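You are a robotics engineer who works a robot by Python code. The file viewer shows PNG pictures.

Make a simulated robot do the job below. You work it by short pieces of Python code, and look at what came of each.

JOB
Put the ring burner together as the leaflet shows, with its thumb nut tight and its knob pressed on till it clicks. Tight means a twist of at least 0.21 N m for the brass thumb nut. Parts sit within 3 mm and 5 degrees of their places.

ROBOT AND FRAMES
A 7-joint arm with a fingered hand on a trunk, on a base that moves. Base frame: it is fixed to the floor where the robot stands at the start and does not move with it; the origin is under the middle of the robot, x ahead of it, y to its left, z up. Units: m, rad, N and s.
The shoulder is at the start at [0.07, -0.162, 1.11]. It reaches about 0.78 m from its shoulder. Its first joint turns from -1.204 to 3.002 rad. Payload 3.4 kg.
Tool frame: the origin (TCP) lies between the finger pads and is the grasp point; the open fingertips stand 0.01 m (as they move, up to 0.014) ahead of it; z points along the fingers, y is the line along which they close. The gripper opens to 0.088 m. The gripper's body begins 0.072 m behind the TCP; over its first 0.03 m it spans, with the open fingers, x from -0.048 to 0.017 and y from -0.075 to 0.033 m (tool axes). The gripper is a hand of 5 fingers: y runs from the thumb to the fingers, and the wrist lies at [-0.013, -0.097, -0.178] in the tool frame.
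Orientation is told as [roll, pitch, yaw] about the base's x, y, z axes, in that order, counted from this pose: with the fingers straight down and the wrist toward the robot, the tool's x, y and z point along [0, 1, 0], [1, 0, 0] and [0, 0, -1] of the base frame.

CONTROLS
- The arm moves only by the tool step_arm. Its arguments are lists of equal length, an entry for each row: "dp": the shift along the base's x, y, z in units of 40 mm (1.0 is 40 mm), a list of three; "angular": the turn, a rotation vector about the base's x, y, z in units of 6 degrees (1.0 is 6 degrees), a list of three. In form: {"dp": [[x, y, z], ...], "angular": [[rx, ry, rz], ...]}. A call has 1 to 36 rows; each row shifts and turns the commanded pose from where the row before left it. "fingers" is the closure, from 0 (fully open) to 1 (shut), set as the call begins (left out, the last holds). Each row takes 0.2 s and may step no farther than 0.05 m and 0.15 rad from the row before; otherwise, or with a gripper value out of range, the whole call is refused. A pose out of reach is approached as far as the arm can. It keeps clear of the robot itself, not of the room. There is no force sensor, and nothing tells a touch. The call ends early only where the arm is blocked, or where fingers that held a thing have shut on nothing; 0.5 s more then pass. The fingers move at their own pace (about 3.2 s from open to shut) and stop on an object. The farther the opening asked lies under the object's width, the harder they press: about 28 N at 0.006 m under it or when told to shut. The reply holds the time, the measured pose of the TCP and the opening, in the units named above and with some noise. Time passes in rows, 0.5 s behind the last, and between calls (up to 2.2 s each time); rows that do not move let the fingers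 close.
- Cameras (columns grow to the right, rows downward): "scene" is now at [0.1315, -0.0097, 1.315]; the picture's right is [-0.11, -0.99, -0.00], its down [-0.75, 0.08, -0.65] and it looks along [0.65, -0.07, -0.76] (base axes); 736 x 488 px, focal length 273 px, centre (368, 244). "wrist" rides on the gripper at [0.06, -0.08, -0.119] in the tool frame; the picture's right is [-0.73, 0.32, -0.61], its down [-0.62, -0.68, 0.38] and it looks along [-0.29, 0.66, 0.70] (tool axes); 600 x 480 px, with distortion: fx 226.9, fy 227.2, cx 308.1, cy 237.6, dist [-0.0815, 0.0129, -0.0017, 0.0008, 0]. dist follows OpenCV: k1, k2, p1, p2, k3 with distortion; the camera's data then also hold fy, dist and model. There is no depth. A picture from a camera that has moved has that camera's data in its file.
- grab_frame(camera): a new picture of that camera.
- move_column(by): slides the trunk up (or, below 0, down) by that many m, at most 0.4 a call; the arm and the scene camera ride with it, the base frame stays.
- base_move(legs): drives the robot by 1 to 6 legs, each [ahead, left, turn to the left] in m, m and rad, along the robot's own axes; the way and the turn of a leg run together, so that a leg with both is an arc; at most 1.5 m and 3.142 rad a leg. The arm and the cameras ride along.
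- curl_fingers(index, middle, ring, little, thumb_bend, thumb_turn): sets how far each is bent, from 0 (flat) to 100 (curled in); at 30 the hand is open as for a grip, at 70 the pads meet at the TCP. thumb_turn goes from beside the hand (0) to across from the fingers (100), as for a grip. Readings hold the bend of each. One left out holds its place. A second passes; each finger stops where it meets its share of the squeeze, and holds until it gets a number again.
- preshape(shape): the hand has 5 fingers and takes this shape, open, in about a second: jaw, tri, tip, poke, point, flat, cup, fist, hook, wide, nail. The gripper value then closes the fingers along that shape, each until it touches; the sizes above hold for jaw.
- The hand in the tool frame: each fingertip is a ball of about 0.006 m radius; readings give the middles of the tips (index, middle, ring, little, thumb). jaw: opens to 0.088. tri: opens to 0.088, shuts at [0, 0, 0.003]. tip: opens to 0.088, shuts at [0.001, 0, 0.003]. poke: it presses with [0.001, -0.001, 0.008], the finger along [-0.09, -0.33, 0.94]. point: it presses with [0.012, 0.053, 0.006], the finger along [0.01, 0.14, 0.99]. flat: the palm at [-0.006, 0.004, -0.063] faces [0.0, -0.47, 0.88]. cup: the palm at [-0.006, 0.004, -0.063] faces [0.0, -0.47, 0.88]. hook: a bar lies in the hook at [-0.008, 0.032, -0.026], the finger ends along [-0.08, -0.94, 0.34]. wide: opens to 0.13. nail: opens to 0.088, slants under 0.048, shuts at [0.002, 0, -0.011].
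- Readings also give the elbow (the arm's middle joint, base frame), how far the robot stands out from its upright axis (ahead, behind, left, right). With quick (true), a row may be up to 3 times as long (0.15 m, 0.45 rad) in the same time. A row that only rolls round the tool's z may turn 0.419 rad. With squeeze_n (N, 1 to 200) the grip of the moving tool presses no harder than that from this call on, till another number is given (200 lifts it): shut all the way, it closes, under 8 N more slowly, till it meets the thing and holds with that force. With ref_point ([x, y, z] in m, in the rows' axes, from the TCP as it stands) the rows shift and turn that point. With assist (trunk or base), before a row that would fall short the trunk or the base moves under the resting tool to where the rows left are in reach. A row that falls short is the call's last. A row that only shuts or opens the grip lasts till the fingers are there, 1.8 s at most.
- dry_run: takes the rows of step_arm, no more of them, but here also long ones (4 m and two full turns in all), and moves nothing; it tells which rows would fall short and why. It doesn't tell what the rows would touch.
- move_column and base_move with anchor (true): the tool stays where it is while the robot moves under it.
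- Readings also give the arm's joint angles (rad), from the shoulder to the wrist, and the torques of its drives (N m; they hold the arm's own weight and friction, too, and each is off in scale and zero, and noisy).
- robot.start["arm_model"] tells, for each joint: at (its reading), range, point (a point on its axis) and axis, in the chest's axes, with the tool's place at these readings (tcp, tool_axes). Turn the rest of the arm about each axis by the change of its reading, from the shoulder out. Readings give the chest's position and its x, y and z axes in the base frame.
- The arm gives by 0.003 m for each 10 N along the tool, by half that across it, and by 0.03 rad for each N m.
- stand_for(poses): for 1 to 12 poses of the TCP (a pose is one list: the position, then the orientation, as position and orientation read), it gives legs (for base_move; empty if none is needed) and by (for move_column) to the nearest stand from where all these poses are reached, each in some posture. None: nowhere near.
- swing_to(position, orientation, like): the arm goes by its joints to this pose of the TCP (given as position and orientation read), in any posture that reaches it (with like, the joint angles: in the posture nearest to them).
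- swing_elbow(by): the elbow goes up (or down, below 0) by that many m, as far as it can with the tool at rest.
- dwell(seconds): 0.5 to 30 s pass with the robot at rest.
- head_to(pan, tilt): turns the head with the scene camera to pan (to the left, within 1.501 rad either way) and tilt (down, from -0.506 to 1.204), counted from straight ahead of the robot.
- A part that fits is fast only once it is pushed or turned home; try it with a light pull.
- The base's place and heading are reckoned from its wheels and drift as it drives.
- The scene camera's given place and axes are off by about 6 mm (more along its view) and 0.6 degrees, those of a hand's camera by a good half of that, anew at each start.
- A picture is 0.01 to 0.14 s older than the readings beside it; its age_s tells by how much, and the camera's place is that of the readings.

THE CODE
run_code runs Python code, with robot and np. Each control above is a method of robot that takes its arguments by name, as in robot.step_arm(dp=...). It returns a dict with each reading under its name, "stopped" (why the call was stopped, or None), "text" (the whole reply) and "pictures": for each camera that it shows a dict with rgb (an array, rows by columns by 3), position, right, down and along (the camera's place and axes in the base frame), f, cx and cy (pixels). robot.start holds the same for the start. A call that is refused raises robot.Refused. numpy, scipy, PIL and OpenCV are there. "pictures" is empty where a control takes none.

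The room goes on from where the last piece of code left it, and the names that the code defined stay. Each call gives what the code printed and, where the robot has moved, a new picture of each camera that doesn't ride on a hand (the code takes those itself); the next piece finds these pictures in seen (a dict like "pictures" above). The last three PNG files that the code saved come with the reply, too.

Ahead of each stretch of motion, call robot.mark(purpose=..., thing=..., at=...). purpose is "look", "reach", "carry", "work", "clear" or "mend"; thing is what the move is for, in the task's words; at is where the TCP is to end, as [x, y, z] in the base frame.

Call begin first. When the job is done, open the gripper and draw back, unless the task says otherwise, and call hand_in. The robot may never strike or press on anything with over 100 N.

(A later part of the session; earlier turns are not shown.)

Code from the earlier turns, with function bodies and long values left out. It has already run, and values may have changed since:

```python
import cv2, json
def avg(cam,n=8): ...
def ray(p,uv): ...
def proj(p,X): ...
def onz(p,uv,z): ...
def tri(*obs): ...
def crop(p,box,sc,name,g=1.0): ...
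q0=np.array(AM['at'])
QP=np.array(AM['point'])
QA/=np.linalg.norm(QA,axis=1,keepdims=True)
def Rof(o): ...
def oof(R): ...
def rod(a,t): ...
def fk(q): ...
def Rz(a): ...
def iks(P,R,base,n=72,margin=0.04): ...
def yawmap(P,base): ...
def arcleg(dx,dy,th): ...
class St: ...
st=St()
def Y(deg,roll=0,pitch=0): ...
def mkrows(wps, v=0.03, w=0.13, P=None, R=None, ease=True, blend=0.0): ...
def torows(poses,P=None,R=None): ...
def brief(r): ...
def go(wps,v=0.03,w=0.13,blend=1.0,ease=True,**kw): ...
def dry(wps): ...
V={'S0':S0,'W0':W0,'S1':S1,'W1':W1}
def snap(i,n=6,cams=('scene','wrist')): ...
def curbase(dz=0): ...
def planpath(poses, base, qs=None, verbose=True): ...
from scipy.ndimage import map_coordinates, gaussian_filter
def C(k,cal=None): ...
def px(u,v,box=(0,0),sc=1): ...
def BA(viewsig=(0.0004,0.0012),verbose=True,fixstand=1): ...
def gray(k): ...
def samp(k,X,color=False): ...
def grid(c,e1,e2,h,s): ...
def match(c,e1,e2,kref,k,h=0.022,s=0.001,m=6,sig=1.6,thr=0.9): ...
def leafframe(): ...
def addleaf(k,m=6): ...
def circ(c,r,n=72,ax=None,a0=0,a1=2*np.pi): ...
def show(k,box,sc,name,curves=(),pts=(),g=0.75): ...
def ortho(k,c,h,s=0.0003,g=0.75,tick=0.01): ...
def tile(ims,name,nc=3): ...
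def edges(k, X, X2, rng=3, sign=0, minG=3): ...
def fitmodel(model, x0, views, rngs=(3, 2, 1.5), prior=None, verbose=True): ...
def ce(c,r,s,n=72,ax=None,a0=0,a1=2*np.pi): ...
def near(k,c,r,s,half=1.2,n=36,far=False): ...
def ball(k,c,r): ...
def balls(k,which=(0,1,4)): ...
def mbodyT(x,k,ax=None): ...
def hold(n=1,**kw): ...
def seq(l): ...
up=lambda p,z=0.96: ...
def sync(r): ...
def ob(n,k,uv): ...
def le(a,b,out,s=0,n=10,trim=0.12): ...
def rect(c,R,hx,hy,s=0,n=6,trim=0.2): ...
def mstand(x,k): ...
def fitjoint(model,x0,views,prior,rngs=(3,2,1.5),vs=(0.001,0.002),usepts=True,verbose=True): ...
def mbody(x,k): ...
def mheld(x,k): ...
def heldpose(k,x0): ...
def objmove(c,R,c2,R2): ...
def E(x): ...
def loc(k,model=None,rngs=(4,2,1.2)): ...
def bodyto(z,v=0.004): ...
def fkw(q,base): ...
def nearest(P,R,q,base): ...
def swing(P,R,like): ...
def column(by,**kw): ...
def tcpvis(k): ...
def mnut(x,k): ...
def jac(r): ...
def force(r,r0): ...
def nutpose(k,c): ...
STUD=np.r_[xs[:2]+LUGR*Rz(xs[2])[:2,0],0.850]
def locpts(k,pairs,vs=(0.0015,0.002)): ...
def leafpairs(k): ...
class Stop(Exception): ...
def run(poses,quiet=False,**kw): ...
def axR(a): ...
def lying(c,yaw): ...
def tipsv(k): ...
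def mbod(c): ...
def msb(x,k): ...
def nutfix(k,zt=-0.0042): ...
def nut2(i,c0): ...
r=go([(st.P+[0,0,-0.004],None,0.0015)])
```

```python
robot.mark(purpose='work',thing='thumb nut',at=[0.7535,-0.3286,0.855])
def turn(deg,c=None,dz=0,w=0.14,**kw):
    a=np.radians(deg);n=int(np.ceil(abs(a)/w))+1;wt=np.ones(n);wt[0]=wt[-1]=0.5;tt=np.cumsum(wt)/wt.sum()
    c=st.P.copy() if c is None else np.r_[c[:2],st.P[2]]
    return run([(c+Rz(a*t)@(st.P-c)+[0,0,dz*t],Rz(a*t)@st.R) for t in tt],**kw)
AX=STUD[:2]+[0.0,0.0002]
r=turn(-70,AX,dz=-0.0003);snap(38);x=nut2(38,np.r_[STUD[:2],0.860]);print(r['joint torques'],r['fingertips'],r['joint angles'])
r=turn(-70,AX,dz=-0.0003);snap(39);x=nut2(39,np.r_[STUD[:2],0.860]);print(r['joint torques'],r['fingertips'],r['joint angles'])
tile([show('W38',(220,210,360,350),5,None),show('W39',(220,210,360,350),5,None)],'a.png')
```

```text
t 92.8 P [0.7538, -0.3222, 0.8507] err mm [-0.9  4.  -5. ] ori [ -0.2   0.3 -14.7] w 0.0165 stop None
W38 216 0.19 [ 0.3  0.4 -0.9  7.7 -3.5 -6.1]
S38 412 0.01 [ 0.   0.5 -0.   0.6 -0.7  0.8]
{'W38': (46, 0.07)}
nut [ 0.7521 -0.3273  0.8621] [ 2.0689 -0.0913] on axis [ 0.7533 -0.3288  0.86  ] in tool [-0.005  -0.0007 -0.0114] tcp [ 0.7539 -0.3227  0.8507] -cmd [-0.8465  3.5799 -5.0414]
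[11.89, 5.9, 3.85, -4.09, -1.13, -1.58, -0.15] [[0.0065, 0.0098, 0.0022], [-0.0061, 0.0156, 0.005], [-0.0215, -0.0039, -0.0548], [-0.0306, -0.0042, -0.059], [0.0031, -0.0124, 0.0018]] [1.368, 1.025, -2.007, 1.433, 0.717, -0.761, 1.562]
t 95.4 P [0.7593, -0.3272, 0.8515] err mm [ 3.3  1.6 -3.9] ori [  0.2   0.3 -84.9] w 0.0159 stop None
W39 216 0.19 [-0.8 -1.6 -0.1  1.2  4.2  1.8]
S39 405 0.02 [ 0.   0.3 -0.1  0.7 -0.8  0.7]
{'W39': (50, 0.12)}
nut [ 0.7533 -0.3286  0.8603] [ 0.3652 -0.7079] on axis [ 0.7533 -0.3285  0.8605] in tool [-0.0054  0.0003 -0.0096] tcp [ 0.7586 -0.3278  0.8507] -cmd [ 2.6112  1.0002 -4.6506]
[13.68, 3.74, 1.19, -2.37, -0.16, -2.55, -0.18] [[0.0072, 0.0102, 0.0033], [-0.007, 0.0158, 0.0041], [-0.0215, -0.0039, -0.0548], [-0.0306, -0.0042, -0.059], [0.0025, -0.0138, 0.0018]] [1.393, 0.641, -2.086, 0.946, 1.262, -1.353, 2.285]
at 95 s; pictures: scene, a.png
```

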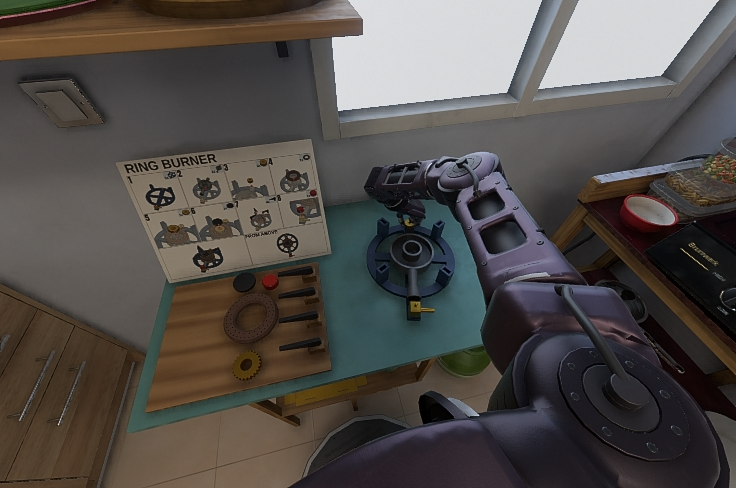

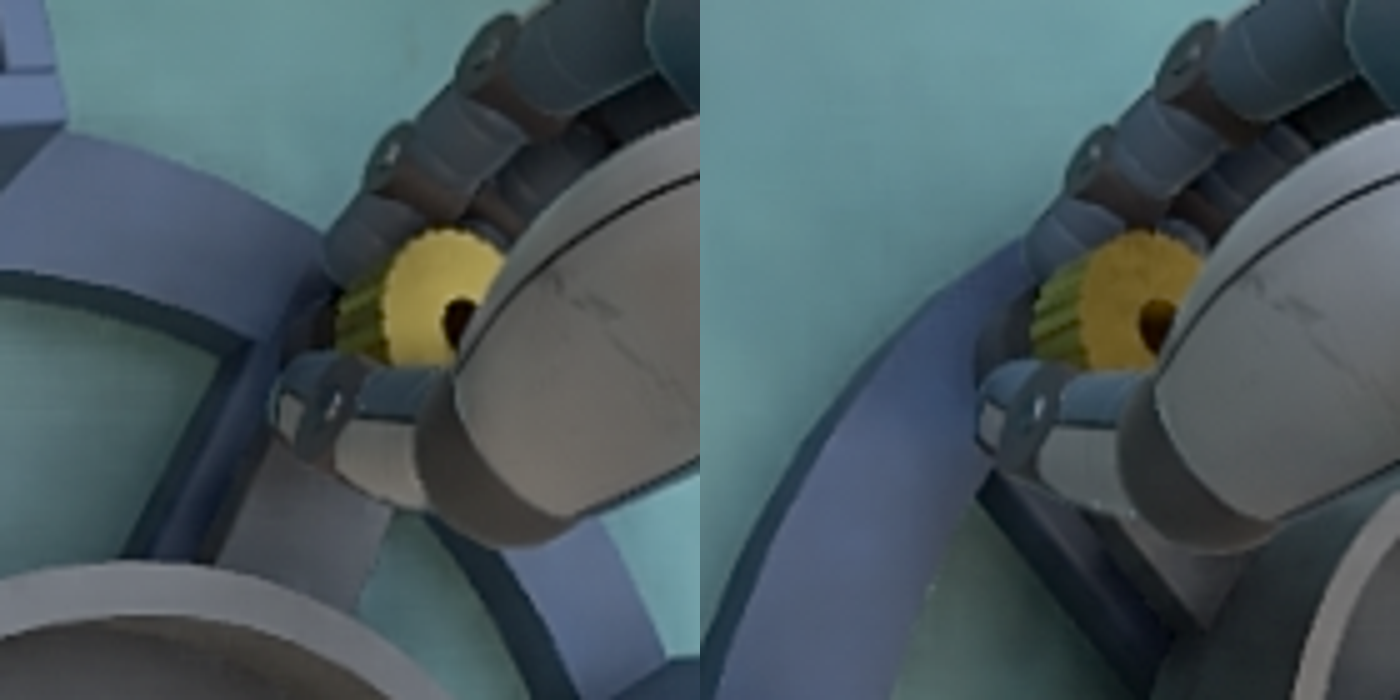

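```python
r=hold(1,fingers=0.55)
snap(40);x=nut2(40,np.r_[STUD[:2],0.860]);print(r['joint torques'])
def yawrows(y0,y1,P0,P1,k=1.0):
    ys=[y0];s=np.sign(y1-y0)
    while (y1-ys[-1])*s>0:
        y=ys[-1];step=k*np.interp(y,[-40,0,20,55],[6.5,3.8,3.0,3.8]);ys.append(y+s*min(step,8.4)*(0.5 if len(ys)==1 else 1))
    ys.append(ys[-1]+0.5*(ys[-1]-ys[-2]));t=(np.array(ys)-y0)/(ys[-1]-y0)
    return [(np.array(P0)*(1-u)+np.array(P1)*u,Y(y0+(y1-y0)*u)) for u in t[1:]]
PN=np.r_[AX,0.8585]
r=run(yawrows(-85,55,PN+[0.001,0,0],PN,k=2.0))
snap(41);x=nut2(41,np.r_[STUD[:2],0.860]);print(r['joint torques'],r['joint angles'])
tile([show('W40',(220,210,360,350),5,None),show('W41',(220,210,360,350),5,None)],'a.png')
```

```text
t 96.9 P [0.755, -0.3279, 0.8553] err mm [-1.   0.9 -0.1] ori [  0.1   0.2 -85. ] w 0.04 stop None
W40 232 0.19 [-0.3  1.5 -0.4  1.1  0.3  1.8]
S40 422 0.17 [-0.2  0.2  0.3  0.3 -0.2  0.4]
{'W40': (72, 0.16)}
nut [ 0.7533 -0.3287  0.8604] [0.2372 0.6085] on axis [ 0.7534 -0.3285  0.8606] in tool [-0.0019 -0.0009 -0.0056] tcp [ 0.7552 -0.3294  0.8548] -cmd [-0.8099 -0.6068 -0.5891]
[13.35, 0.21, 2.37, -2.3, -0.4, -0.23, -0.04]
t 101.3 P [0.7524, -0.3282, 0.8574] err mm [-1.1  0.2 -1.1] ori [-0.1  0.1 54.7] w 0.04 stop None
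W41 288 0.17 [-0.7 -0.4 -0.8 -5.3  2.3  3.8]
S41 425 0.03 [-0.   0.   0.1  0.3 -0.4  0.7]
{'W41': (73, 0.18)}
nut [ 0.7541 -0.3281  0.8589] [1.8451 0.3748] on axis [ 0.7534 -0.3283  0.8598] in tool [-0.0009  0.0016 -0.0014] tcp [ 0.7525 -0.3289  0.8575] -cmd [-1.0423 -0.4353 -1.0316]
[10.03, 3.37, 3.44, -1.29, 0.18, 0.2, -0.05] [1.124, 1.03, -1.581, 0.953, 2.271, -0.719, -1.155]
at 101 s; pictures: scene, a.png
```

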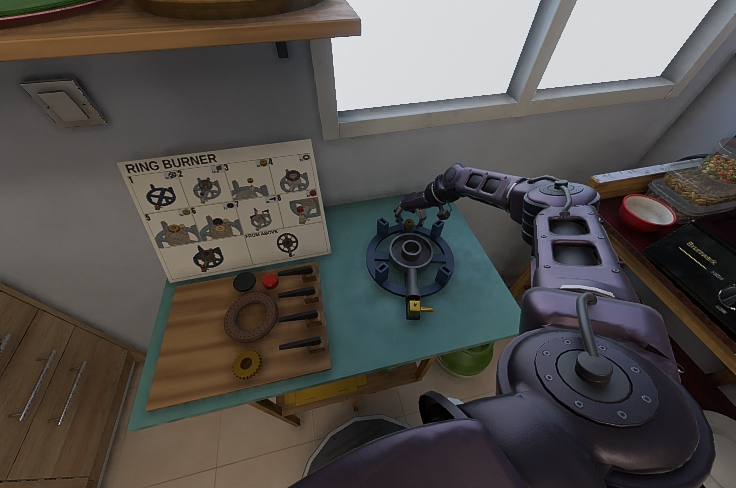

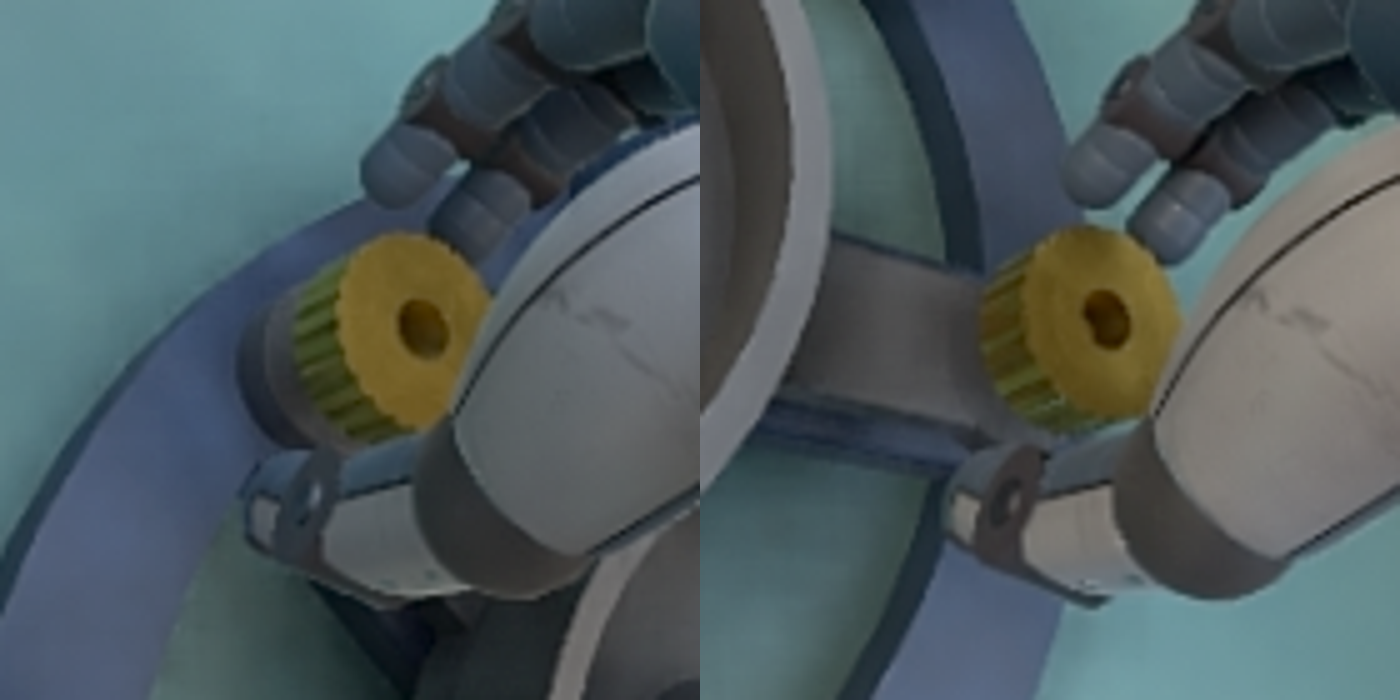

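```python
st.i=42
def look(c=0.859):
    snap(st.i);x=nut2(st.i,np.r_[STUD[:2],c]);print(st.r['joint torques'],st.r['fingertips'][0],st.r['fingertips'][1],st.r['fingertips'][4]);st.i+=1;return x
r=hold(1,fingers=1.0,squeeze_n=9)
r=run(yawrows(55,-85,PN+[0.0007,0.0002,0],PN+[0.0007,0.0002,-0.0005]));look()
show('W42',(220,210,360,350),5,'a.png')
```

```text
t 102.8 P [0.7528, -0.3277, 0.8572] err mm [-0.7  0.7 -1.3] ori [-0.1  0.1 54.6] w 0.0199 stop None
t 110.3 P [0.7532, -0.3283, 0.8565] err mm [-1.  -0.1 -1.5] ori [ -0.4   0.5 -84.9] w 0.0211 stop None
W42 229 0.19 [ 0.1 -0.3  0.7 -1.2  1.2  1.3]
S42 417 0.17 [-0.2  0.1 -0.1  0.1 -0.3  0.2]
{'W42': (68, 0.16)}
nut [ 0.7536 -0.3281  0.8606] [ 0.7914 -0.0803] on axis [ 0.7534 -0.3285  0.8599] in tool [ 0.0004 -0.0005 -0.0036] tcp [ 0.7533 -0.3286  0.857 ] -cmd [-0.9793 -0.3693 -1.0114]
[14.17, 0.48, 3.23, -2.45, -0.53, -0.12, 0.02] [0.0086, 0.0155, 0.0025] [-0.008, 0.0161, 0.0025] [-0.0005, -0.0173, 0.002]
at 110 s; pictures: scene, a.png
```

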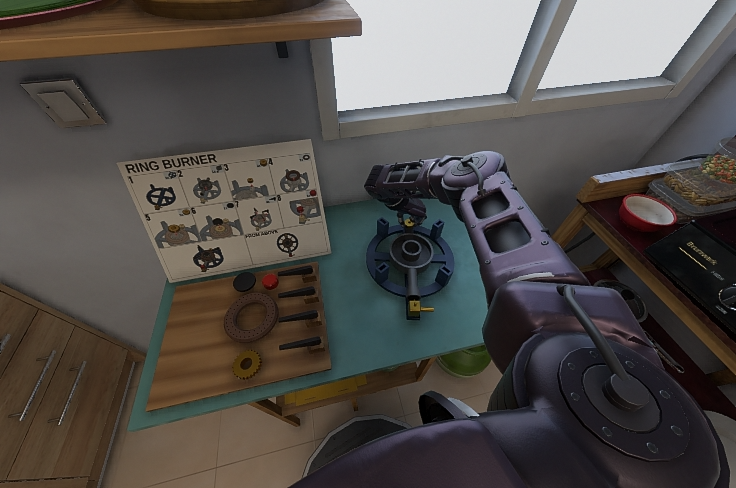

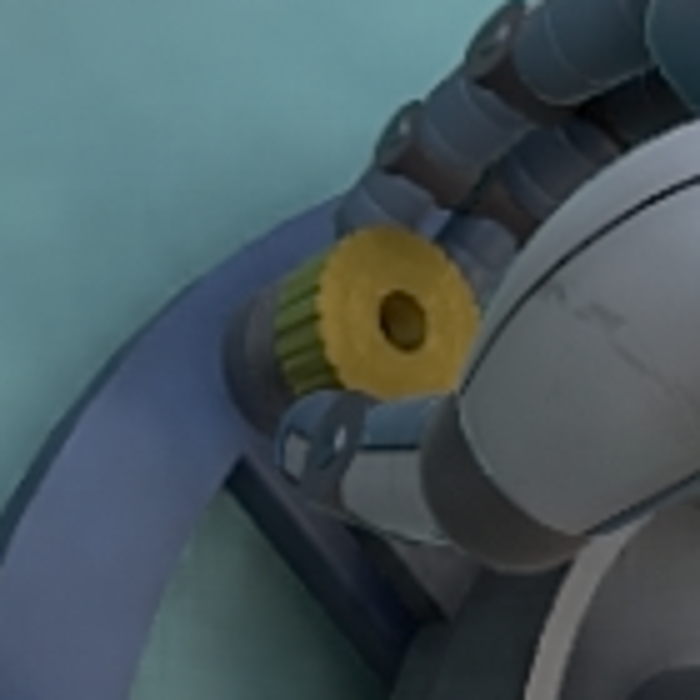

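```python
def onaxis(x,i):
    p=C('W%d'%i);d=x[:3]-p['position'];t=((STUD[:2]-p['position'][:2])@d[:2])/(d[:2]@d[:2]);return (p['position']+t*d)[2]
zn=0.8599
def stroke(zn,sq=9,y0=55,y1=-85):
    P=np.r_[AX+[0.0008,0.0002],zn-0.002]
    hold(1,fingers=0.55,quiet=True)
    run(yawrows(np.degrees(oof(st.R)[2]),y0,st.P,P,k=2.0),quiet=True)
    hold(1,fingers=1.0,squeeze_n=sq,quiet=True)
    run(yawrows(y0,y1,P,P-[0,0,0.0005]));x=look(zn-0.0005);return onaxis(x,st.i-1)
for n in range(2):
    z=stroke(zn);print('drop',zn-z);d=zn-z;zn=z
    if d<0.00025 or abs(st.r['joint torques'][6])>0.13: break
show('W%d'%(st.i-1),(220,210,360,350),5,'a.png')
```

```text
t 125.5 P [0.7535, -0.3287, 0.857] err mm [-0.8 -0.5 -0.4] ori [ -0.2   0.3 -85.1] w 0.0186 stop None
W43 227 0.19 [-0.6 -1.1 -0.1  0.2  0.5 -0.5]
S43 419 0.18 [ 0.   0.   0.2  0.3 -0.3  0.5]
{'W43': (69, 0.05)}
nut [ 0.7534 -0.3285  0.8596] [0.3352 0.2657] on axis [ 0.7534 -0.3285  0.8595] in tool [ 0.0009 -0.0009 -0.0028] tcp [ 0.7526 -0.3294  0.8568] -cmd [-1.774  -1.1974 -0.6008]
[14.9, -1.07, 2.96, -2.48, -0.55, 0.36, 0.12] [0.007, 0.0149, 0.0037] [-0.0074, 0.0143, 0.0025] [-0.0001, -0.0178, 0.002]
drop 0.00035877182298793553
t 140.3 P [0.7526, -0.3293, 0.8572] err mm [-1.7 -1.1  0.2] ori [ -0.3   0.4 -85.3] w 0.0186 stop None
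W44 231 0.2 [-0.5 -0.6  0.2  0.3  2.3  2.7]
S44 424 0.02 [-0.1  0.1  0.3  0.1 -0.3  0.5]
{'W44': (70, 0.19)}
nut [ 0.7531 -0.329   0.8585] [-0.0497  0.0017] on axis [ 0.7534 -0.3285  0.8592] in tool [ 0.0006 -0.0001 -0.0012] tcp [ 0.7525 -0.3292  0.8573] -cmd [-1.8664 -0.949   0.298 ]
[14.47, -0.44, 3.1, -2.76, -0.85, 0.07, 0.11] [0.0062, 0.0163, 0.003] [-0.0068, 0.0147, 0.0034] [0.0006, -0.0166, 0.003]
drop 0.00036526012137361175
at 140 s; pictures: scene, a.png
```

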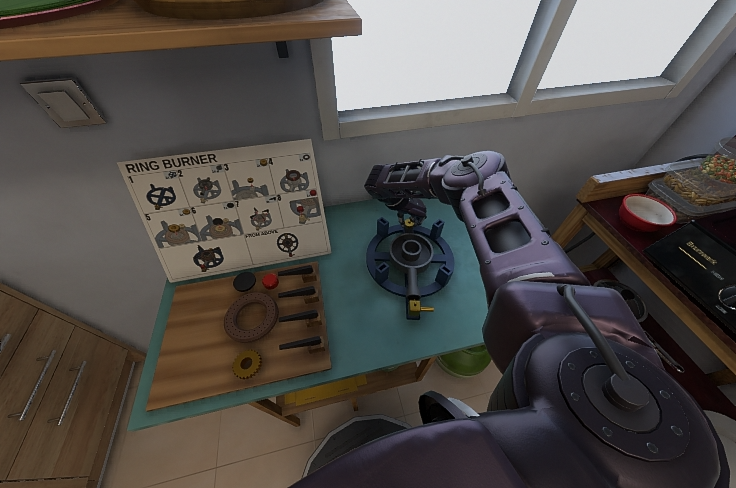

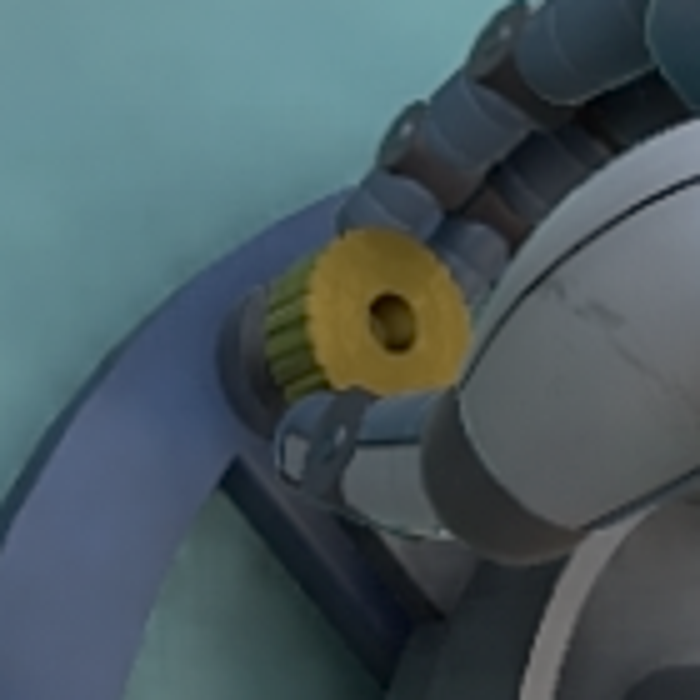

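```python
def knurl(k,x):
    c=np.array(x[:3]);d=C(k)['position']-c;a0=np.arctan2(d[1],d[0]);a=np.radians(np.arange(0,360,0.5))
    zz=np.linspace(0.002,-0.014,33);X=c+np.stack(np.broadcast_arrays(0.0137*np.cos(a)[None],0.0137*np.sin(a)[None],zz[:,None]),-1)
    im=samp(k,X,True);rel=(a-a0+np.pi)%(2*np.pi)-np.pi;w=np.exp(-0.5*((rel+0.5)/0.3)**2)
    s=im[9:23,:,:2].mean((0,2));s=np.log(np.clip(s,1,None));s=s-gaussian_filter(s,15,mode='wrap')
    F={n:(s*w*np.exp(-1j*n*a)).sum()/w.sum() for n in range(16,34)};nb=max(F,key=lambda n:abs(F[n]))
    m=np.where(np.abs(rel+0.5)<0.6)[0];sg=gaussian_filter(s,2,mode='wrap');mins=[j*0.5 for j in m if sg[j]==sg[np.arange(j-14,j+15)%720].min()]
    print(k,'yaw',round(np.degrees(oof(tcpvis(k)[1])[2]),1),'ribs',nb,'grooves',mins)
    return cv2.resize(np.clip(im*1.5,0,255).astype(np.uint8),None,fx=2,fy=3)
P=np.r_[AX+[0.0008,0.0002],zn-0.0025]
hold(1,fingers=0.55,quiet=True)
run(yawrows(-85,55,st.P,P,k=2.0),quiet=True);x=look(zn)
hold(1,fingers=1.0,squeeze_n=9,quiet=True)
run(yawrows(55,-45,P,P-[0,0,0.0003]));x=look(zn);i1=knurl('W%d'%(st.i-1),x)
turn(-6);x=look(zn);i2=knurl('W%d'%(st.i-1),x)
tile([i1,i2],'a.png',1)
```

```text
W45 289 0.17 [-0.8 -0.4 -0.  -2.8  4.   1.2]
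S45 418 0.18 [-0.3 -0.1  0.1  0.  -0.1  0.4]
{'W45': (74, 0.18)}
nut [ 0.7519 -0.329   0.8603] [-1.3855  1.0617] on axis [ 0.7535 -0.3285  0.8583] in tool [ 0.0011 -0.001  -0.0018] tcp [ 0.7534 -0.3288  0.8585] -cmd [-0.9357 -0.6223  1.8487]
[9.96, 3.39, 3.68, -1.23, 0.25, 0.17, -0.05] [0.0073, 0.0255, 0.0033] [-0.007, 0.0262, 0.0033] [-0.0003, -0.0262, 0.0032]
t 153.9 P [0.7521, -0.3294, 0.8584] err mm [-2.2 -1.2  2. ] ori [ -0.2   0.2 -45.3] w 0.0178 stop None
W46 206 0.2 [ 1.2 -1.3  0.1  0.1 -0.8  1.1]
S46 422 0.03 [-0.3  0.1 -0.   0.1 -0.1  0.5]
{'W46': (70, 0.04)}
nut [ 0.7534 -0.3289  0.8579] [-0.2958 -0.037 ] on axis [ 0.7533 -0.3287  0.8582] in tool [0.0004 0.0003 0.0001] tcp [ 0.7528 -0.329   0.858 ] -cmd [-1.4881 -0.7495  1.6645]
[9.89, 1.07, 3.31, -1.2, -0.34, -0.04, -0.05] [0.0068, 0.016, 0.0026] [-0.0076, 0.0149, 0.0028] [-0.0001, -0.0171, 0.0034]
W46 yaw -45.3 ribs 16 grooves [np.float64(43.5), np.float64(60.5), np.float64(81.5), np.float64(91.5)]
t 154.7 P [0.7521, -0.3293, 0.8586] err mm [-2.2 -1.1  2.2] ori [ -0.1   0.1 -51.5] w 0.0176 stop None
W47 212 0.19 [ 0.6 -0.2 -0.  -0.5 -2.4 -2.4]
S47 426 0.03 [-0.  -0.   0.4  0.1 -0.4  0.6]
{'W47': (70, 0.05)}
nut [ 0.7534 -0.3292  0.8577] [-0.3732 -0.9307] on axis [ 0.7533 -0.3286  0.8584] in tool [0.0003 0.0004 0.0006] tcp [ 0.7529 -0.329   0.8583] -cmd [-1.4825 -0.814   1.9271]
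[10.93, 0.62, 3.72, -0.92, -0.53, -0.14, 0.05] [0.0068, 0.016, 0.0026] [-0.0076, 0.0149, 0.0028] [-0.0001, -0.0171, 0.0034]
W47 yaw -51.2 ribs 16 grooves [np.float64(38.0), np.float64(54.5), np.float64(78.5), np.float64(87.5), np.float64(100.0)]
at 155 s; pictures: scene, a.png
```

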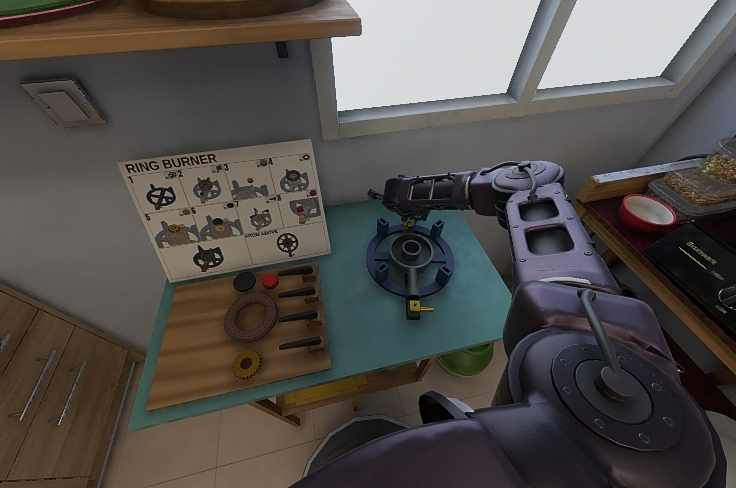

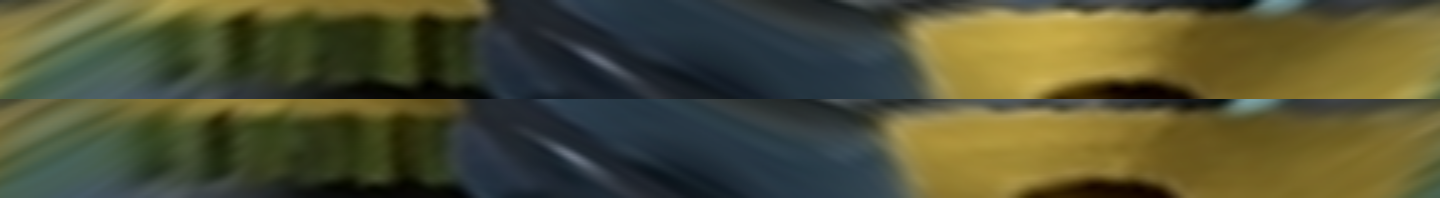

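```python
turn(-34,w=0.115);x=look(zn);zn=onaxis(x,st.i-1)
def resync(k=None,g=1.0):
    P,R=tcpvis(k or 'W%d'%(st.i-1));st.P=st.P+g*(P-st.P)
def stroke(zn,sq=9,y0=55,y1=-79):
    resync();P=np.r_[STUD[:2],zn-0.0025]
    hold(1,fingers=0.55,quiet=True)
    run(yawrows(np.degrees(oof(st.R)[2]),y0,st.P,P,k=2.0),quiet=True)
    hold(1,fingers=1.0,squeeze_n=sq,quiet=True)
    run(yawrows(y0,y1,P,P-[0,0,0.0005]));x=look(zn-0.0005);i1=knurl('W%d'%(st.i-1),x)
    turn(-6);x=look(zn-0.0005);i2=knurl('W%d'%(st.i-1),x)
    tile([i1,i2],'a.png',1);tile([show('W%d'%(st.i-j),(240,220,350,330),6,None) for j in (2,1)],'b.png')
    return onaxis(x,st.i-1)
zn=stroke(zn);print(zn)
```

```text
t 156.6 P [0.7523, -0.3289, 0.858] err mm [-2.  -0.7  1.6] ori [ -0.3   0.3 -85. ] w 0.018 stop None
W48 235 0.19 [-0.4 -1.5 -0.2  1.   0.9  1.5]
S48 423 0.17 [-0.   0.1  0.2  0.2 -0.4  0.3]
{'W48': (72, 0.05)}
nut [ 0.7534 -0.3284  0.8587] [ 0.5115 -0.3654] on axis [ 0.7534 -0.3285  0.8586] in tool [ 0.0014 -0.0003 -0.0011] tcp [ 0.752  -0.3289  0.8576] -cmd [-2.3176 -0.6726  1.2481]
[12.68, 0.27, 1.8, -2.09, -0.39, -0.03, 0.02] [0.0068, 0.016, 0.0026] [-0.0068, 0.0151, 0.0035] [-0.0001, -0.0171, 0.0034]
t 170.8 P [0.753, -0.33, 0.8551] err mm [-0.5 -1.4 -0.5] ori [  0.1  -0.2 -79.4] w 0.0181 stop None
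W49 232 0.18 [ 0.   0.2 -0.7  7.  -1.6 -4.2]
S49 426 0.03 [-0.   0.1  0.1  0.3 -0.4  0.6]
{'W49': (74, 0.19)}
nut [ 0.7527 -0.3306  0.8558] [-1.5312 -0.044 ] on axis [ 0.7535 -0.3286  0.8584] in tool [ 0.      0.0004 -0.0003] tcp [ 0.7526 -0.3302  0.8556] -cmd [-0.9327 -1.6222 -0.0631]
[16.19, -0.54, 4.48, -2.95, -1.45, 0.93, 0.36] [0.0068, 0.0154, 0.0031] [-0.0078, 0.0128, 0.0036] [-0.0022, -0.0182, 0.0025]
W49 yaw -78.9 ribs 21 grooves [np.float64(13.5), np.float64(29.5), np.float64(46.5)]
t 171.5 P [0.7526, -0.3297, 0.855] err mm [-0.9 -1.1 -0.6] ori [ -0.3   0.1 -85.2] w 0.0188 stop None
W50 230 0.18 [-0.1 -0.4 -0.5  6.5 -2.4 -1.8]
S50 422 0.04 [ 0.   0.3  0.   0.4 -0.6  0.7]
{'W50': (72, 0.14)}
nut [ 0.7532 -0.3288  0.8579] [-0.1765 -0.9364] on axis [ 0.7534 -0.3285  0.8583] in tool [ 0.0012 -0.001  -0.0025] tcp [ 0.7521 -0.3299  0.8554] -cmd [-1.4149 -1.2855 -0.2024]
[16.61, -0.91, 4.14, -3.37, -1.46, 1.1, 0.37] [0.0068, 0.0154, 0.0031] [-0.0079, 0.0141, 0.0045] [-0.0013, -0.0179, 0.0024]
W50 yaw -84.8 ribs 24 grooves [np.float64(7.0), np.float64(22.5), np.float64(38.0), np.float64(53.0), np.float64(66.0)]
0.8582978103324671
at 171 s; pictures: scene, a.png, b.png
```

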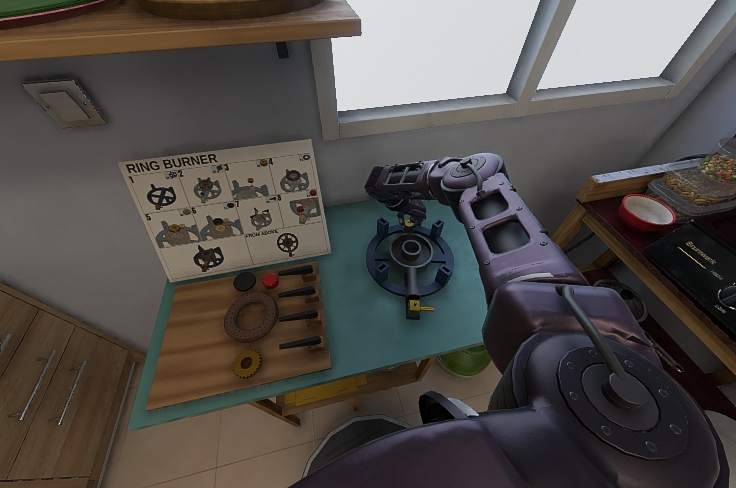

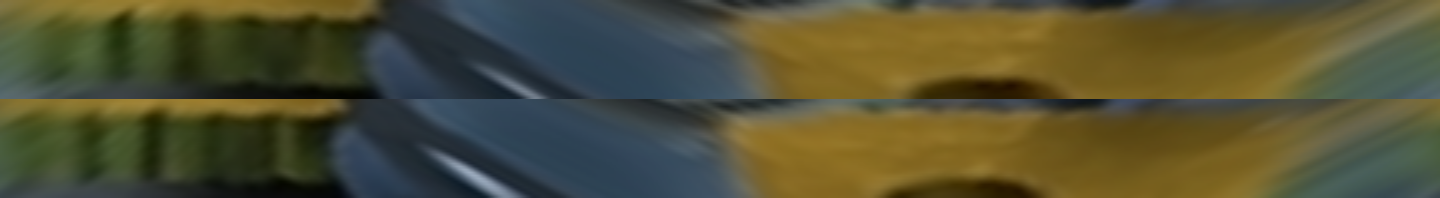

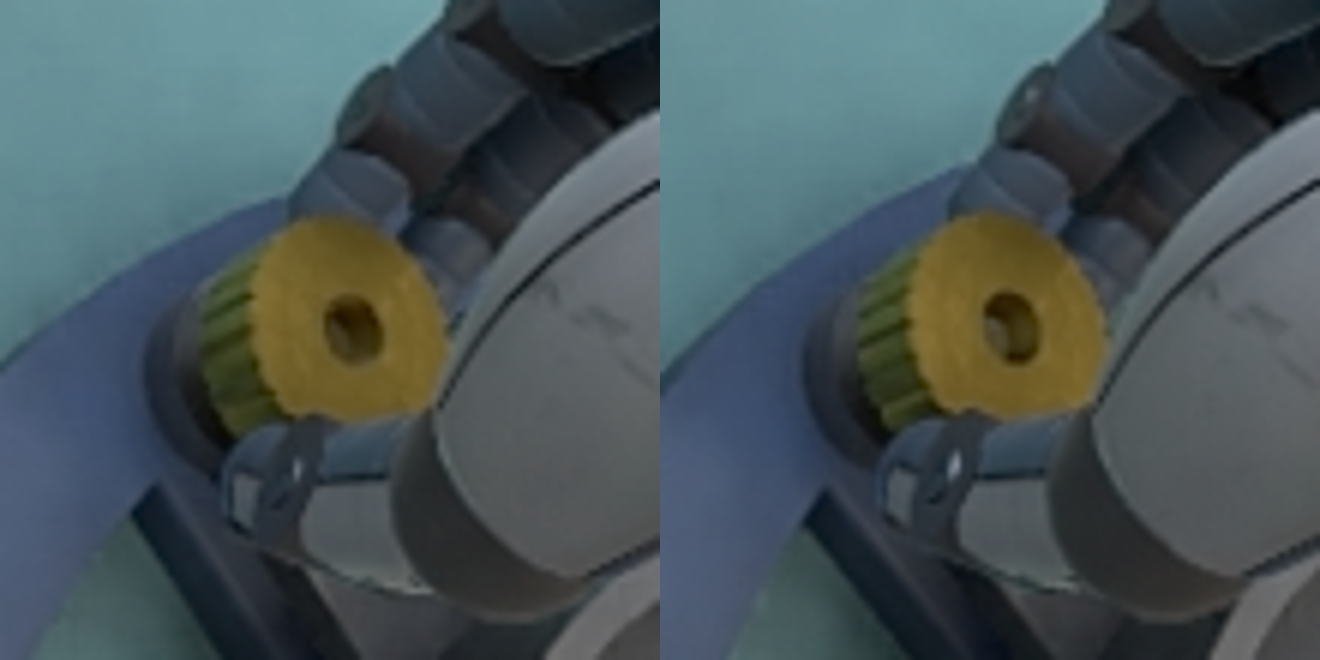

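```python
def twist(r,r0):
    d=np.array(r['joint torques'])-r0['joint torques'];w=1/np.array([.6,.6,.4,.4,.1,.1,.04]);J=jac(r)[:,[0,1,2,5]]*w[:,None]
    return -np.linalg.lstsq(J,d*w,rcond=None)[0],np.sqrt(np.diag(np.linalg.inv(J.T@J)))[3]
for i in (42,43,44,48,50): print(i,twist(V['W%d'%i]['r'],V['W40']['r']))
def stroke(zn,sq=9,y0=55,y1=-79):
    hold(1,fingers=0.55,quiet=True);snap(st.i,cams=('wrist',));loc('W%d'%st.i,msb);st.i+=1;print('free',st.r['joint torques'],(tcpvis('W%d'%(st.i-1))[0]-st.P)*1000)
    resync();P=np.r_[STUD[:2],zn-0.0025]
    run(yawrows(np.degrees(oof(st.R)[2]),y0,st.P,P,k=2.0),quiet=True)
    hold(1,fingers=1.0,squeeze_n=sq,quiet=True)
    run(yawrows(y0,y1,P,P-[0,0,0.0005]));x=look(zn-0.0005);i1=knurl('W%d'%(st.i-1),np.r_[STUD[:2],onaxis(x,st.i-1)])
    turn(-6);x=look(zn-0.0005);i2=knurl('W%d'%(st.i-1),np.r_[STUD[:2],onaxis(x,st.i-1)]);print('twist',twist(st.r,V['W40']['r']))
    tile([i1,i2],'a.png',1);tile([show('W%d'%(st.i-j),(240,220,350,330),6,None) for j in (2,1)],'b.png')
    return onaxis(x,st.i-1)
zn=stroke(zn);print(zn)
```

```text
42 (array([-0.8658, -0.5674, -1.3997,  0.0391]), np.float64(0.047259760986321085))
43 (array([-2.955 , -1.7184, -0.2443,  0.1014]), np.float64(0.04721296301704291))
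44 (array([-2.7957, -0.2548, -1.2108,  0.0657]), np.float64(0.04725064245783491))
48 (array([-1.0454,  0.4987,  2.56  ,  0.0478]), np.float64(0.04710645186489387))
50 (array([-9.126 , -1.2292, -0.5667,  0.1681]), np.float64(0.04742209609353321))
W51 228 0.19 [-0.3  0.2 -0.4 -0.8  1.9  1.9]
free [12.98, 0.89, 2.49, -1.97, -0.41, -0.25, -0.03] [ 1.2731  0.1467 -0.143 ]
t 185.9 P [0.7516, -0.3281, 0.8554] err mm [-1.9  0.5  0.1] ori [ -0.1   0.2 -79.4] w 0.0181 stop None
W52 236 0.18 [ 0.5 -0.1 -0.5  6.9 -2.2 -2. ]
S52 422 0.04 [ 0.2  0.1  0.2  0.2 -0.4  0.6]
{'W52': (69, 0.16)}
nut [ 0.7532 -0.3292  0.8571] [-0.5434 -0.7437] on axis [ 0.7534 -0.3286  0.8579] in tool [ 0.0012  0.0004 -0.0017] tcp [ 0.7519 -0.329   0.8554] -cmd [-1.6576 -0.4184  0.1166]
[14.13, -0.09, 3.3, -2.3, -0.8, 0.18, 0.16] [0.0068, 0.0159, 0.0044] [-0.0076, 0.0153, 0.0033] [0.0016, -0.0173, 0.0033]
W52 yaw -79.0 ribs 25 grooves [np.float64(12.5), np.float64(27.5), np.float64(44.0), np.float64(56.5)]
t 186.6 P [0.7518, -0.3279, 0.8555] err mm [-1.7  0.7  0.2] ori [ -0.2   0.2 -85.3] w 0.0184 stop None
W53 232 0.19 [ 0.6 -0.1 -0.3  4.5 -1.2 -1.8]
S53 413 0.03 [-0.5  0.3 -0.1  0.4  0.2  0.5]
{'W53': (64, 0.12)}
nut [ 0.7534 -0.3287  0.8577] [ 0.1367 -0.1862] on axis [ 0.7535 -0.3286  0.8579] in tool [ 0.0015 -0.     -0.0025] tcp [ 0.7519 -0.3289  0.8553] -cmd [-1.6463 -0.2271 -0.0168]
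[13.59, 0.51, 2.86, -2.91, -0.84, -0.01, 0.16] [0.0068, 0.0159, 0.0044] [-0.0076, 0.0153, 0.0033] [-0.0003, -0.0167, 0.0029]
W53 yaw -85.0 ribs 25 grooves [np.float64(7.0), np.float64(21.5), np.float64(37.5), np.float64(51.0), np.float64(66.5)]
twist (array([-2.8679,  0.8664,  0.3079,  0.1305]), np.float64(0.047398869410808044))
0.8578829609336959
at 187 s; pictures: scene, a.png, b.png
```

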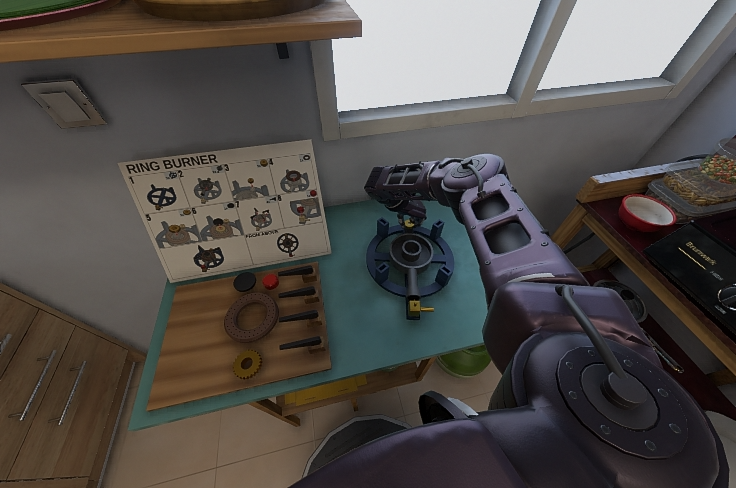

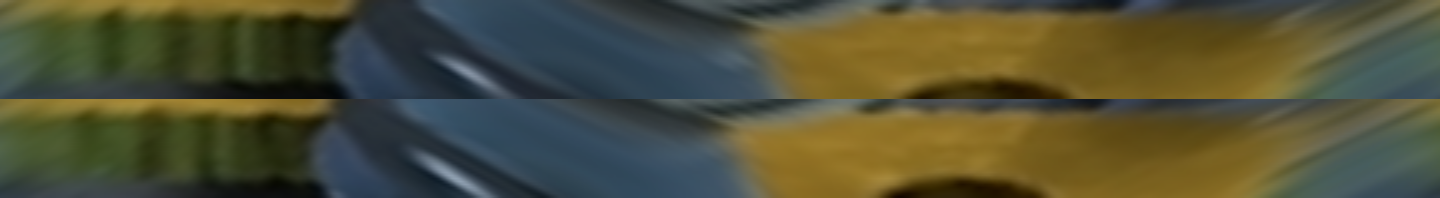

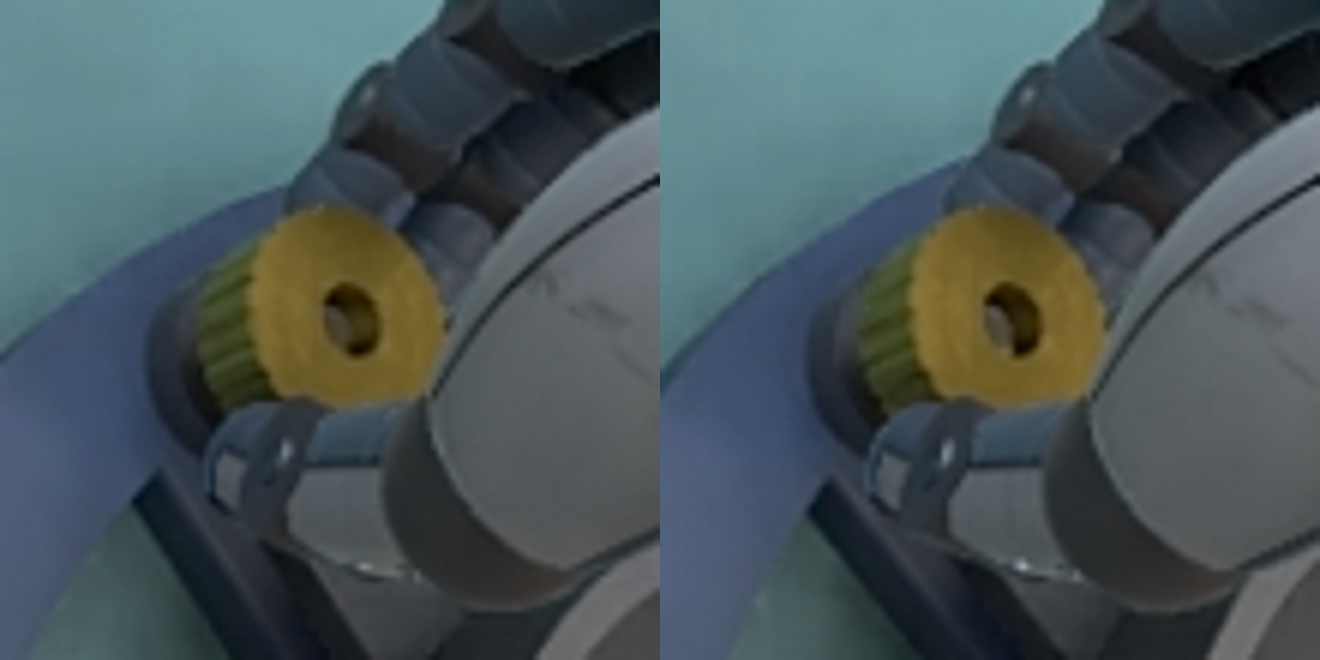

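```python
zn=stroke(zn);print(zn)
```

```text
W54 228 0.18 [-0.9 -0.8 -0.8  1.5  0.9  1.9]
free [12.93, 0.84, 2.56, -1.99, -0.4, -0.23, -0.02] [-0.0249 -0.2654  0.2621]
t 200.9 P [0.753, -0.3298, 0.8553] err mm [-0.5 -1.2  0.4] ori [ -0.3   0.4 -79.2] w 0.0178 stop None
W55 234 0.19 [-0.  -1.1 -0.   1.2  0.4  2.4]
S55 422 0.03 [-0.5  0.2 -0.1  0.2 -0.3  0.6]
{'W55': (70, 0.16)}
nut [ 0.7532 -0.3289  0.8568] [-0.074  -0.4038] on axis [ 0.7534 -0.3285  0.8573] in tool [ 0.0002 -0.0007 -0.0014] tcp [ 0.7531 -0.3296  0.8554] -cmd [-0.4652 -1.0233  0.5581]
[12.64, 0.58, 3.1, -2.3, -0.7, -0.11, -0.01] [0.0084, 0.015, 0.0042] [-0.0072, 0.0148, 0.0033] [-0.0008, -0.0177, 0.0024]
W55 yaw -79.4 ribs 23 grooves [np.float64(10.5), np.float64(28.0), np.float64(43.0), np.float64(58.0)]
t 201.8 P [0.7531, -0.3293, 0.8553] err mm [-0.4 -0.7  0.4] ori [ -0.2   0.2 -85.7] w 0.0176 stop None
W56 233 0.19 [-1.  -0.4  0.2  0.1  1.7  2.2]
S56 415 0.17 [-0.4 -0.  -0.1 -0.  -0.2  0.5]
{'W56': (66, 0.1)}
nut [ 0.7533 -0.3288  0.8571] [0.2421 0.7642] on axis [ 0.7534 -0.3286  0.8574] in tool [ 0.0002 -0.0004 -0.0018] tcp [ 0.7531 -0.3292  0.8553] -cmd [-0.4447 -0.5851  0.4254]
[13.35, 0.42, 3.02, -1.54, -0.41, 0.08, 0.07] [0.0084, 0.015, 0.0042] [-0.0072, 0.0148, 0.0033] [-0.001, -0.0165, 0.003]
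W56 yaw -85.7 ribs 24 grooves [np.float64(9.5), np.float64(24.0), np.float64(39.0), np.float64(54.0), np.float64(63.5)]
twist (array([-1.3544, -0.8697,  0.823 ,  0.0933]), np.float64(0.04740148341097186))
0.857353287404301
at 202 s; pictures: scene, a.png, b.png
```

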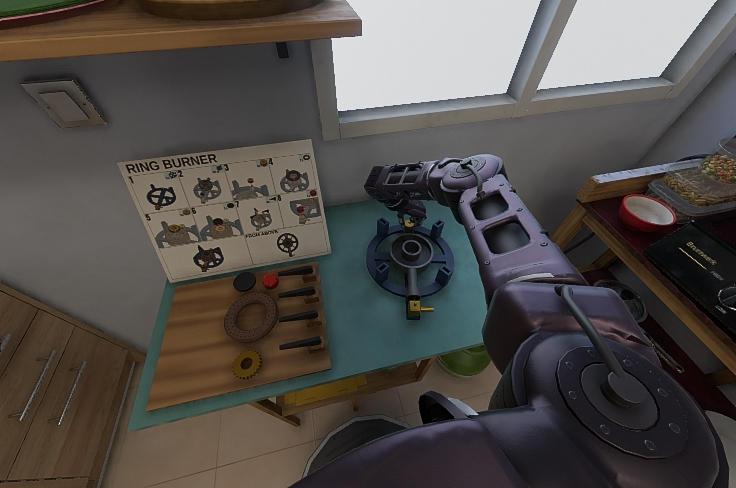

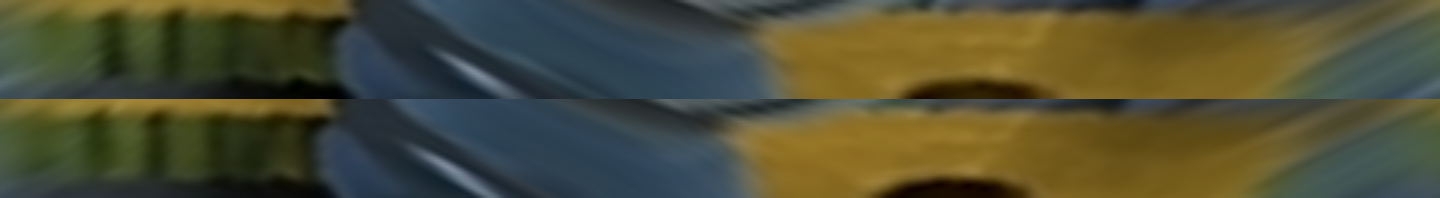

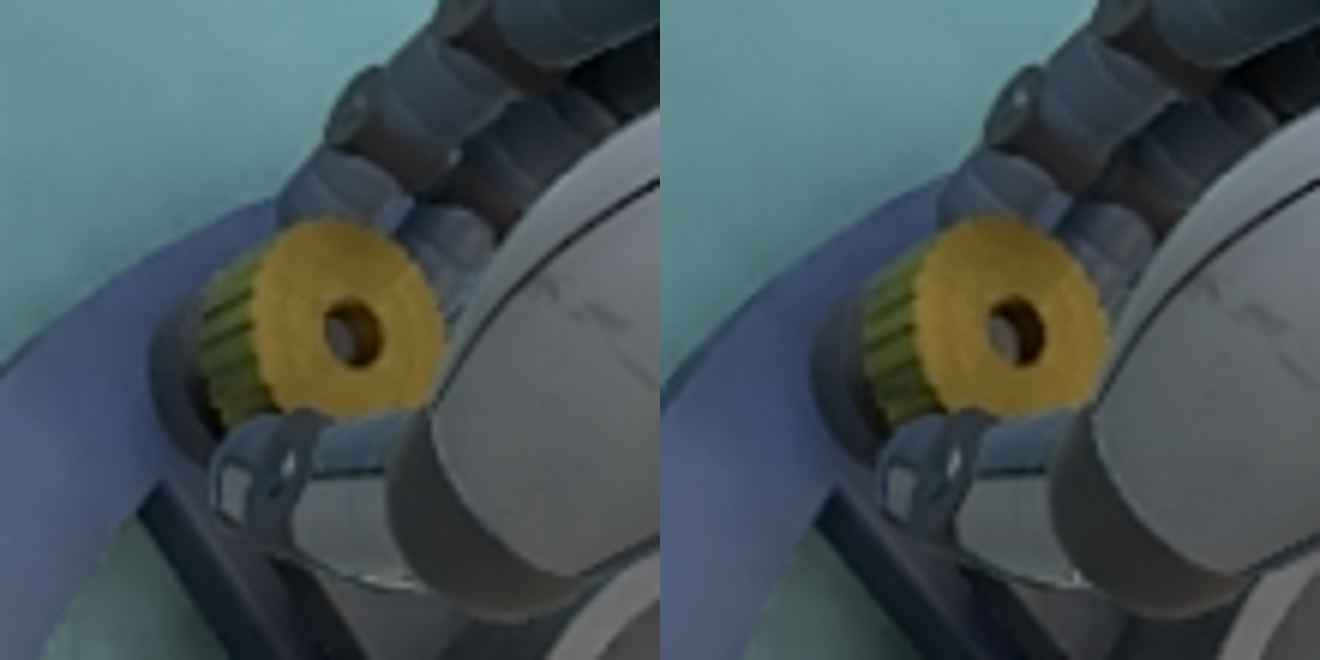

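```python
def gravreg(q):
    R=np.eye(3);t=np.zeros(3);Rs=[];pts=[];axs=[]
    for i in range(7):
        pts.append(R@QP[i]+t);axs.append(R@QA[i]);Ri=rod(QA[i],q[i]-q0[i]);t=t+R@(QP[i]-Ri@QP[i]);R=R@Ri;Rs.append(R)
    A=np.zeros((7,28))
    for l in range(7):
        for i in range(l+1): A[i,3*l:3*l+3]=np.cross([0,0,1.],axs[i])@Rs[l]
    A[:,21:]=np.eye(7);return A
free=[0,1,2,3,4,15,16,17,20,22,23,24,26,28,29,30,32,40,41,45,51,54]
Wt=1/np.array([.6,.6,.4,.4,.1,.1,.04])
A=np.vstack([gravreg(V['W%d'%i]['r']['joint angles'])*Wt[:,None] for i in free]);b=np.concatenate([np.array(V['W%d'%i]['r']['joint torques'])*Wt for i in free])
GP=np.linalg.lstsq(np.vstack([A,0.05*np.eye(28)]),np.r_[b,np.zeros(28)],rcond=None)[0];print('res',((A@GP-b).reshape(-1,7)/Wt).std(0))
def ext(r=None): r=r or st.r;return np.array(r['joint torques'])-gravreg(r['joint angles'])@GP
def wrench(r=None,cols=(0,1,2,5)):
    r=r or st.r;return np.round(-np.linalg.lstsq(jac(r)[:,list(cols)]*Wt[:,None],ext(r)*Wt,rcond=None)[0],2)
for i in (42,43,44,46,47,48,49,50,52,53,55,56): print(i,wrench(V['W%d'%i]['r']))
hold(1,fingers=0.55,quiet=True);P=np.r_[STUD[:2],zn-0.003]
run(yawrows(-85,5,st.P,P,k=2.0),quiet=True);x=look(zn);knurl('W%d'%(st.i-1),np.r_[STUD[:2],onaxis(x,st.i-1)]);print(wrench())
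hold(1,fingers=1.0,squeeze_n=13,quiet=True);print(wrench())
ims=[]
def tstep(d):
    turn(d,w=0.06);x=look(zn);ims.append(knurl('W%d'%(st.i-1),np.r_[STUD[:2],onaxis(x,st.i-1)]));print('WRENCH',wrench())
tstep(-7);tstep(-7)
tile(ims,'a.png',1);tile([show('W%d'%(st.i-j),(240,220,350,330),6,None) for j in (2,1)],'b.png')
```

```text
res [0.2272 0.275  0.1329 0.1428 0.0454 0.0624 0.0217]
42 [-0.87 -0.7  -1.77  0.03]
43 [-2.95 -1.87 -0.63  0.09]
44 [-2.81 -0.38 -1.58  0.05]
46 [-0.39  0.22  2.44 -0.01]
47 [-0.39 -0.16  0.16  0.07]
48 [-1.04  0.35  2.22  0.03]
49 [-8.36 -1.37 -1.16  0.16]
50 [-9.11 -1.42 -0.99  0.16]
52 [-3.18 -0.58 -0.59  0.11]
53 [-2.88  0.69 -0.12  0.12]
55 [-1.43  0.55  0.1  -0.03]
56 [-1.35 -1.04  0.41  0.08]
W57 235 0.18 [-0.1 -0.1  0.6  1.1  1.  -1.7]
S57 411 0.03 [ 0.1  0.3  0.3  0.4 -0.3  0.6]
{'W57': (70, 0.2)}
nut [ 0.7537 -0.3286  0.856 ] [-0.0065  0.3172] on axis [ 0.7536 -0.3285  0.8562] in tool [0.0004 0.0003 0.0003] tcp [ 0.7534 -0.329   0.8563] -cmd [-0.1196 -0.3321  1.9602]
[9.77, 0.33, 3.83, -1.43, -0.29, 0.23, 0.03] [0.0075, 0.0278, 0.0044] [-0.007, 0.0259, 0.0039] [-0.0004, -0.0259, 0.0037]
W57 yaw 4.8 ribs 17 grooves [np.float64(104.5), np.float64(129.0), np.float64(141.5), np.float64(152.0)]
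[-0.74 -0.19  0.91  0.06]
[ 0.43 -1.17 -0.03  0.02]
t 209.3 P [0.7545, -0.3279, 0.8554] err mm [1.  0.7 1. ] ori [ 0.   0.1 -2.4] w 0.0177 stop None
W58 238 0.19 [ 1.1 -0.   0.2  4.4 -2.7 -4.3]
S58 416 0.02 [ 0.1  0.2  0.6  0.5 -0.4  0.4]
{'W58': (66, 0.16)}
nut [ 0.7547 -0.3294  0.8545] [-0.7747 -1.7867] on axis [ 0.7536 -0.3286  0.8562] in tool [-0.0007  0.0008  0.0011] tcp [ 0.754  -0.3287  0.8556] -cmd [ 0.4442 -0.1116  1.2199]
[8.98, -0.78, 3.84, -0.75, -0.15, 0.41, 0.05] [0.0085, 0.0137, 0.004] [-0.0069, 0.0153, 0.0029] [-0.0014, -0.0166, 0.0021]
W58 yaw -2.0 ribs 28 grooves [np.float64(103.5), np.float64(128.5), np.float64(140.0)]
WRENCH [-1.05 -1.83  3.18  0.05]
t 210.3 P [0.7541, -0.3283, 0.8554] err mm [0.6 0.3 1. ] ori [ 0.1  0.2 -9.5] w 0.0183 stop None
W59 232 0.18 [ 0.1  0.9  0.6  5.3 -2.9 -5.2]
S59 414 0.02 [-0.1  0.1  0.   0.1 -0.4  0.7]
{'W59': (61, 0.13)}
nut [ 0.7544 -0.3295  0.8548] [-0.616  -1.5381] on axis [ 0.7535 -0.3287  0.8563] in tool [-0.0001  0.001   0.0008] tcp [ 0.7534 -0.3292  0.8556] -cmd [-0.095  -0.6229  1.2173]
[9.13, -0.87, 4.01, 0.04, -0.09, 0.4, 0.07] [0.0071, 0.015, 0.0044] [-0.0073, 0.0135, 0.0026] [-0.0005, -0.0174, 0.0022]
W59 yaw -9.1 ribs 18 grooves [np.float64(92.0), np.float64(114.5), np.float64(129.5)]
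WRENCH [ 1.   -2.31  1.26  0.07]
at 210 s; pictures: scene, a.png, b.png
```

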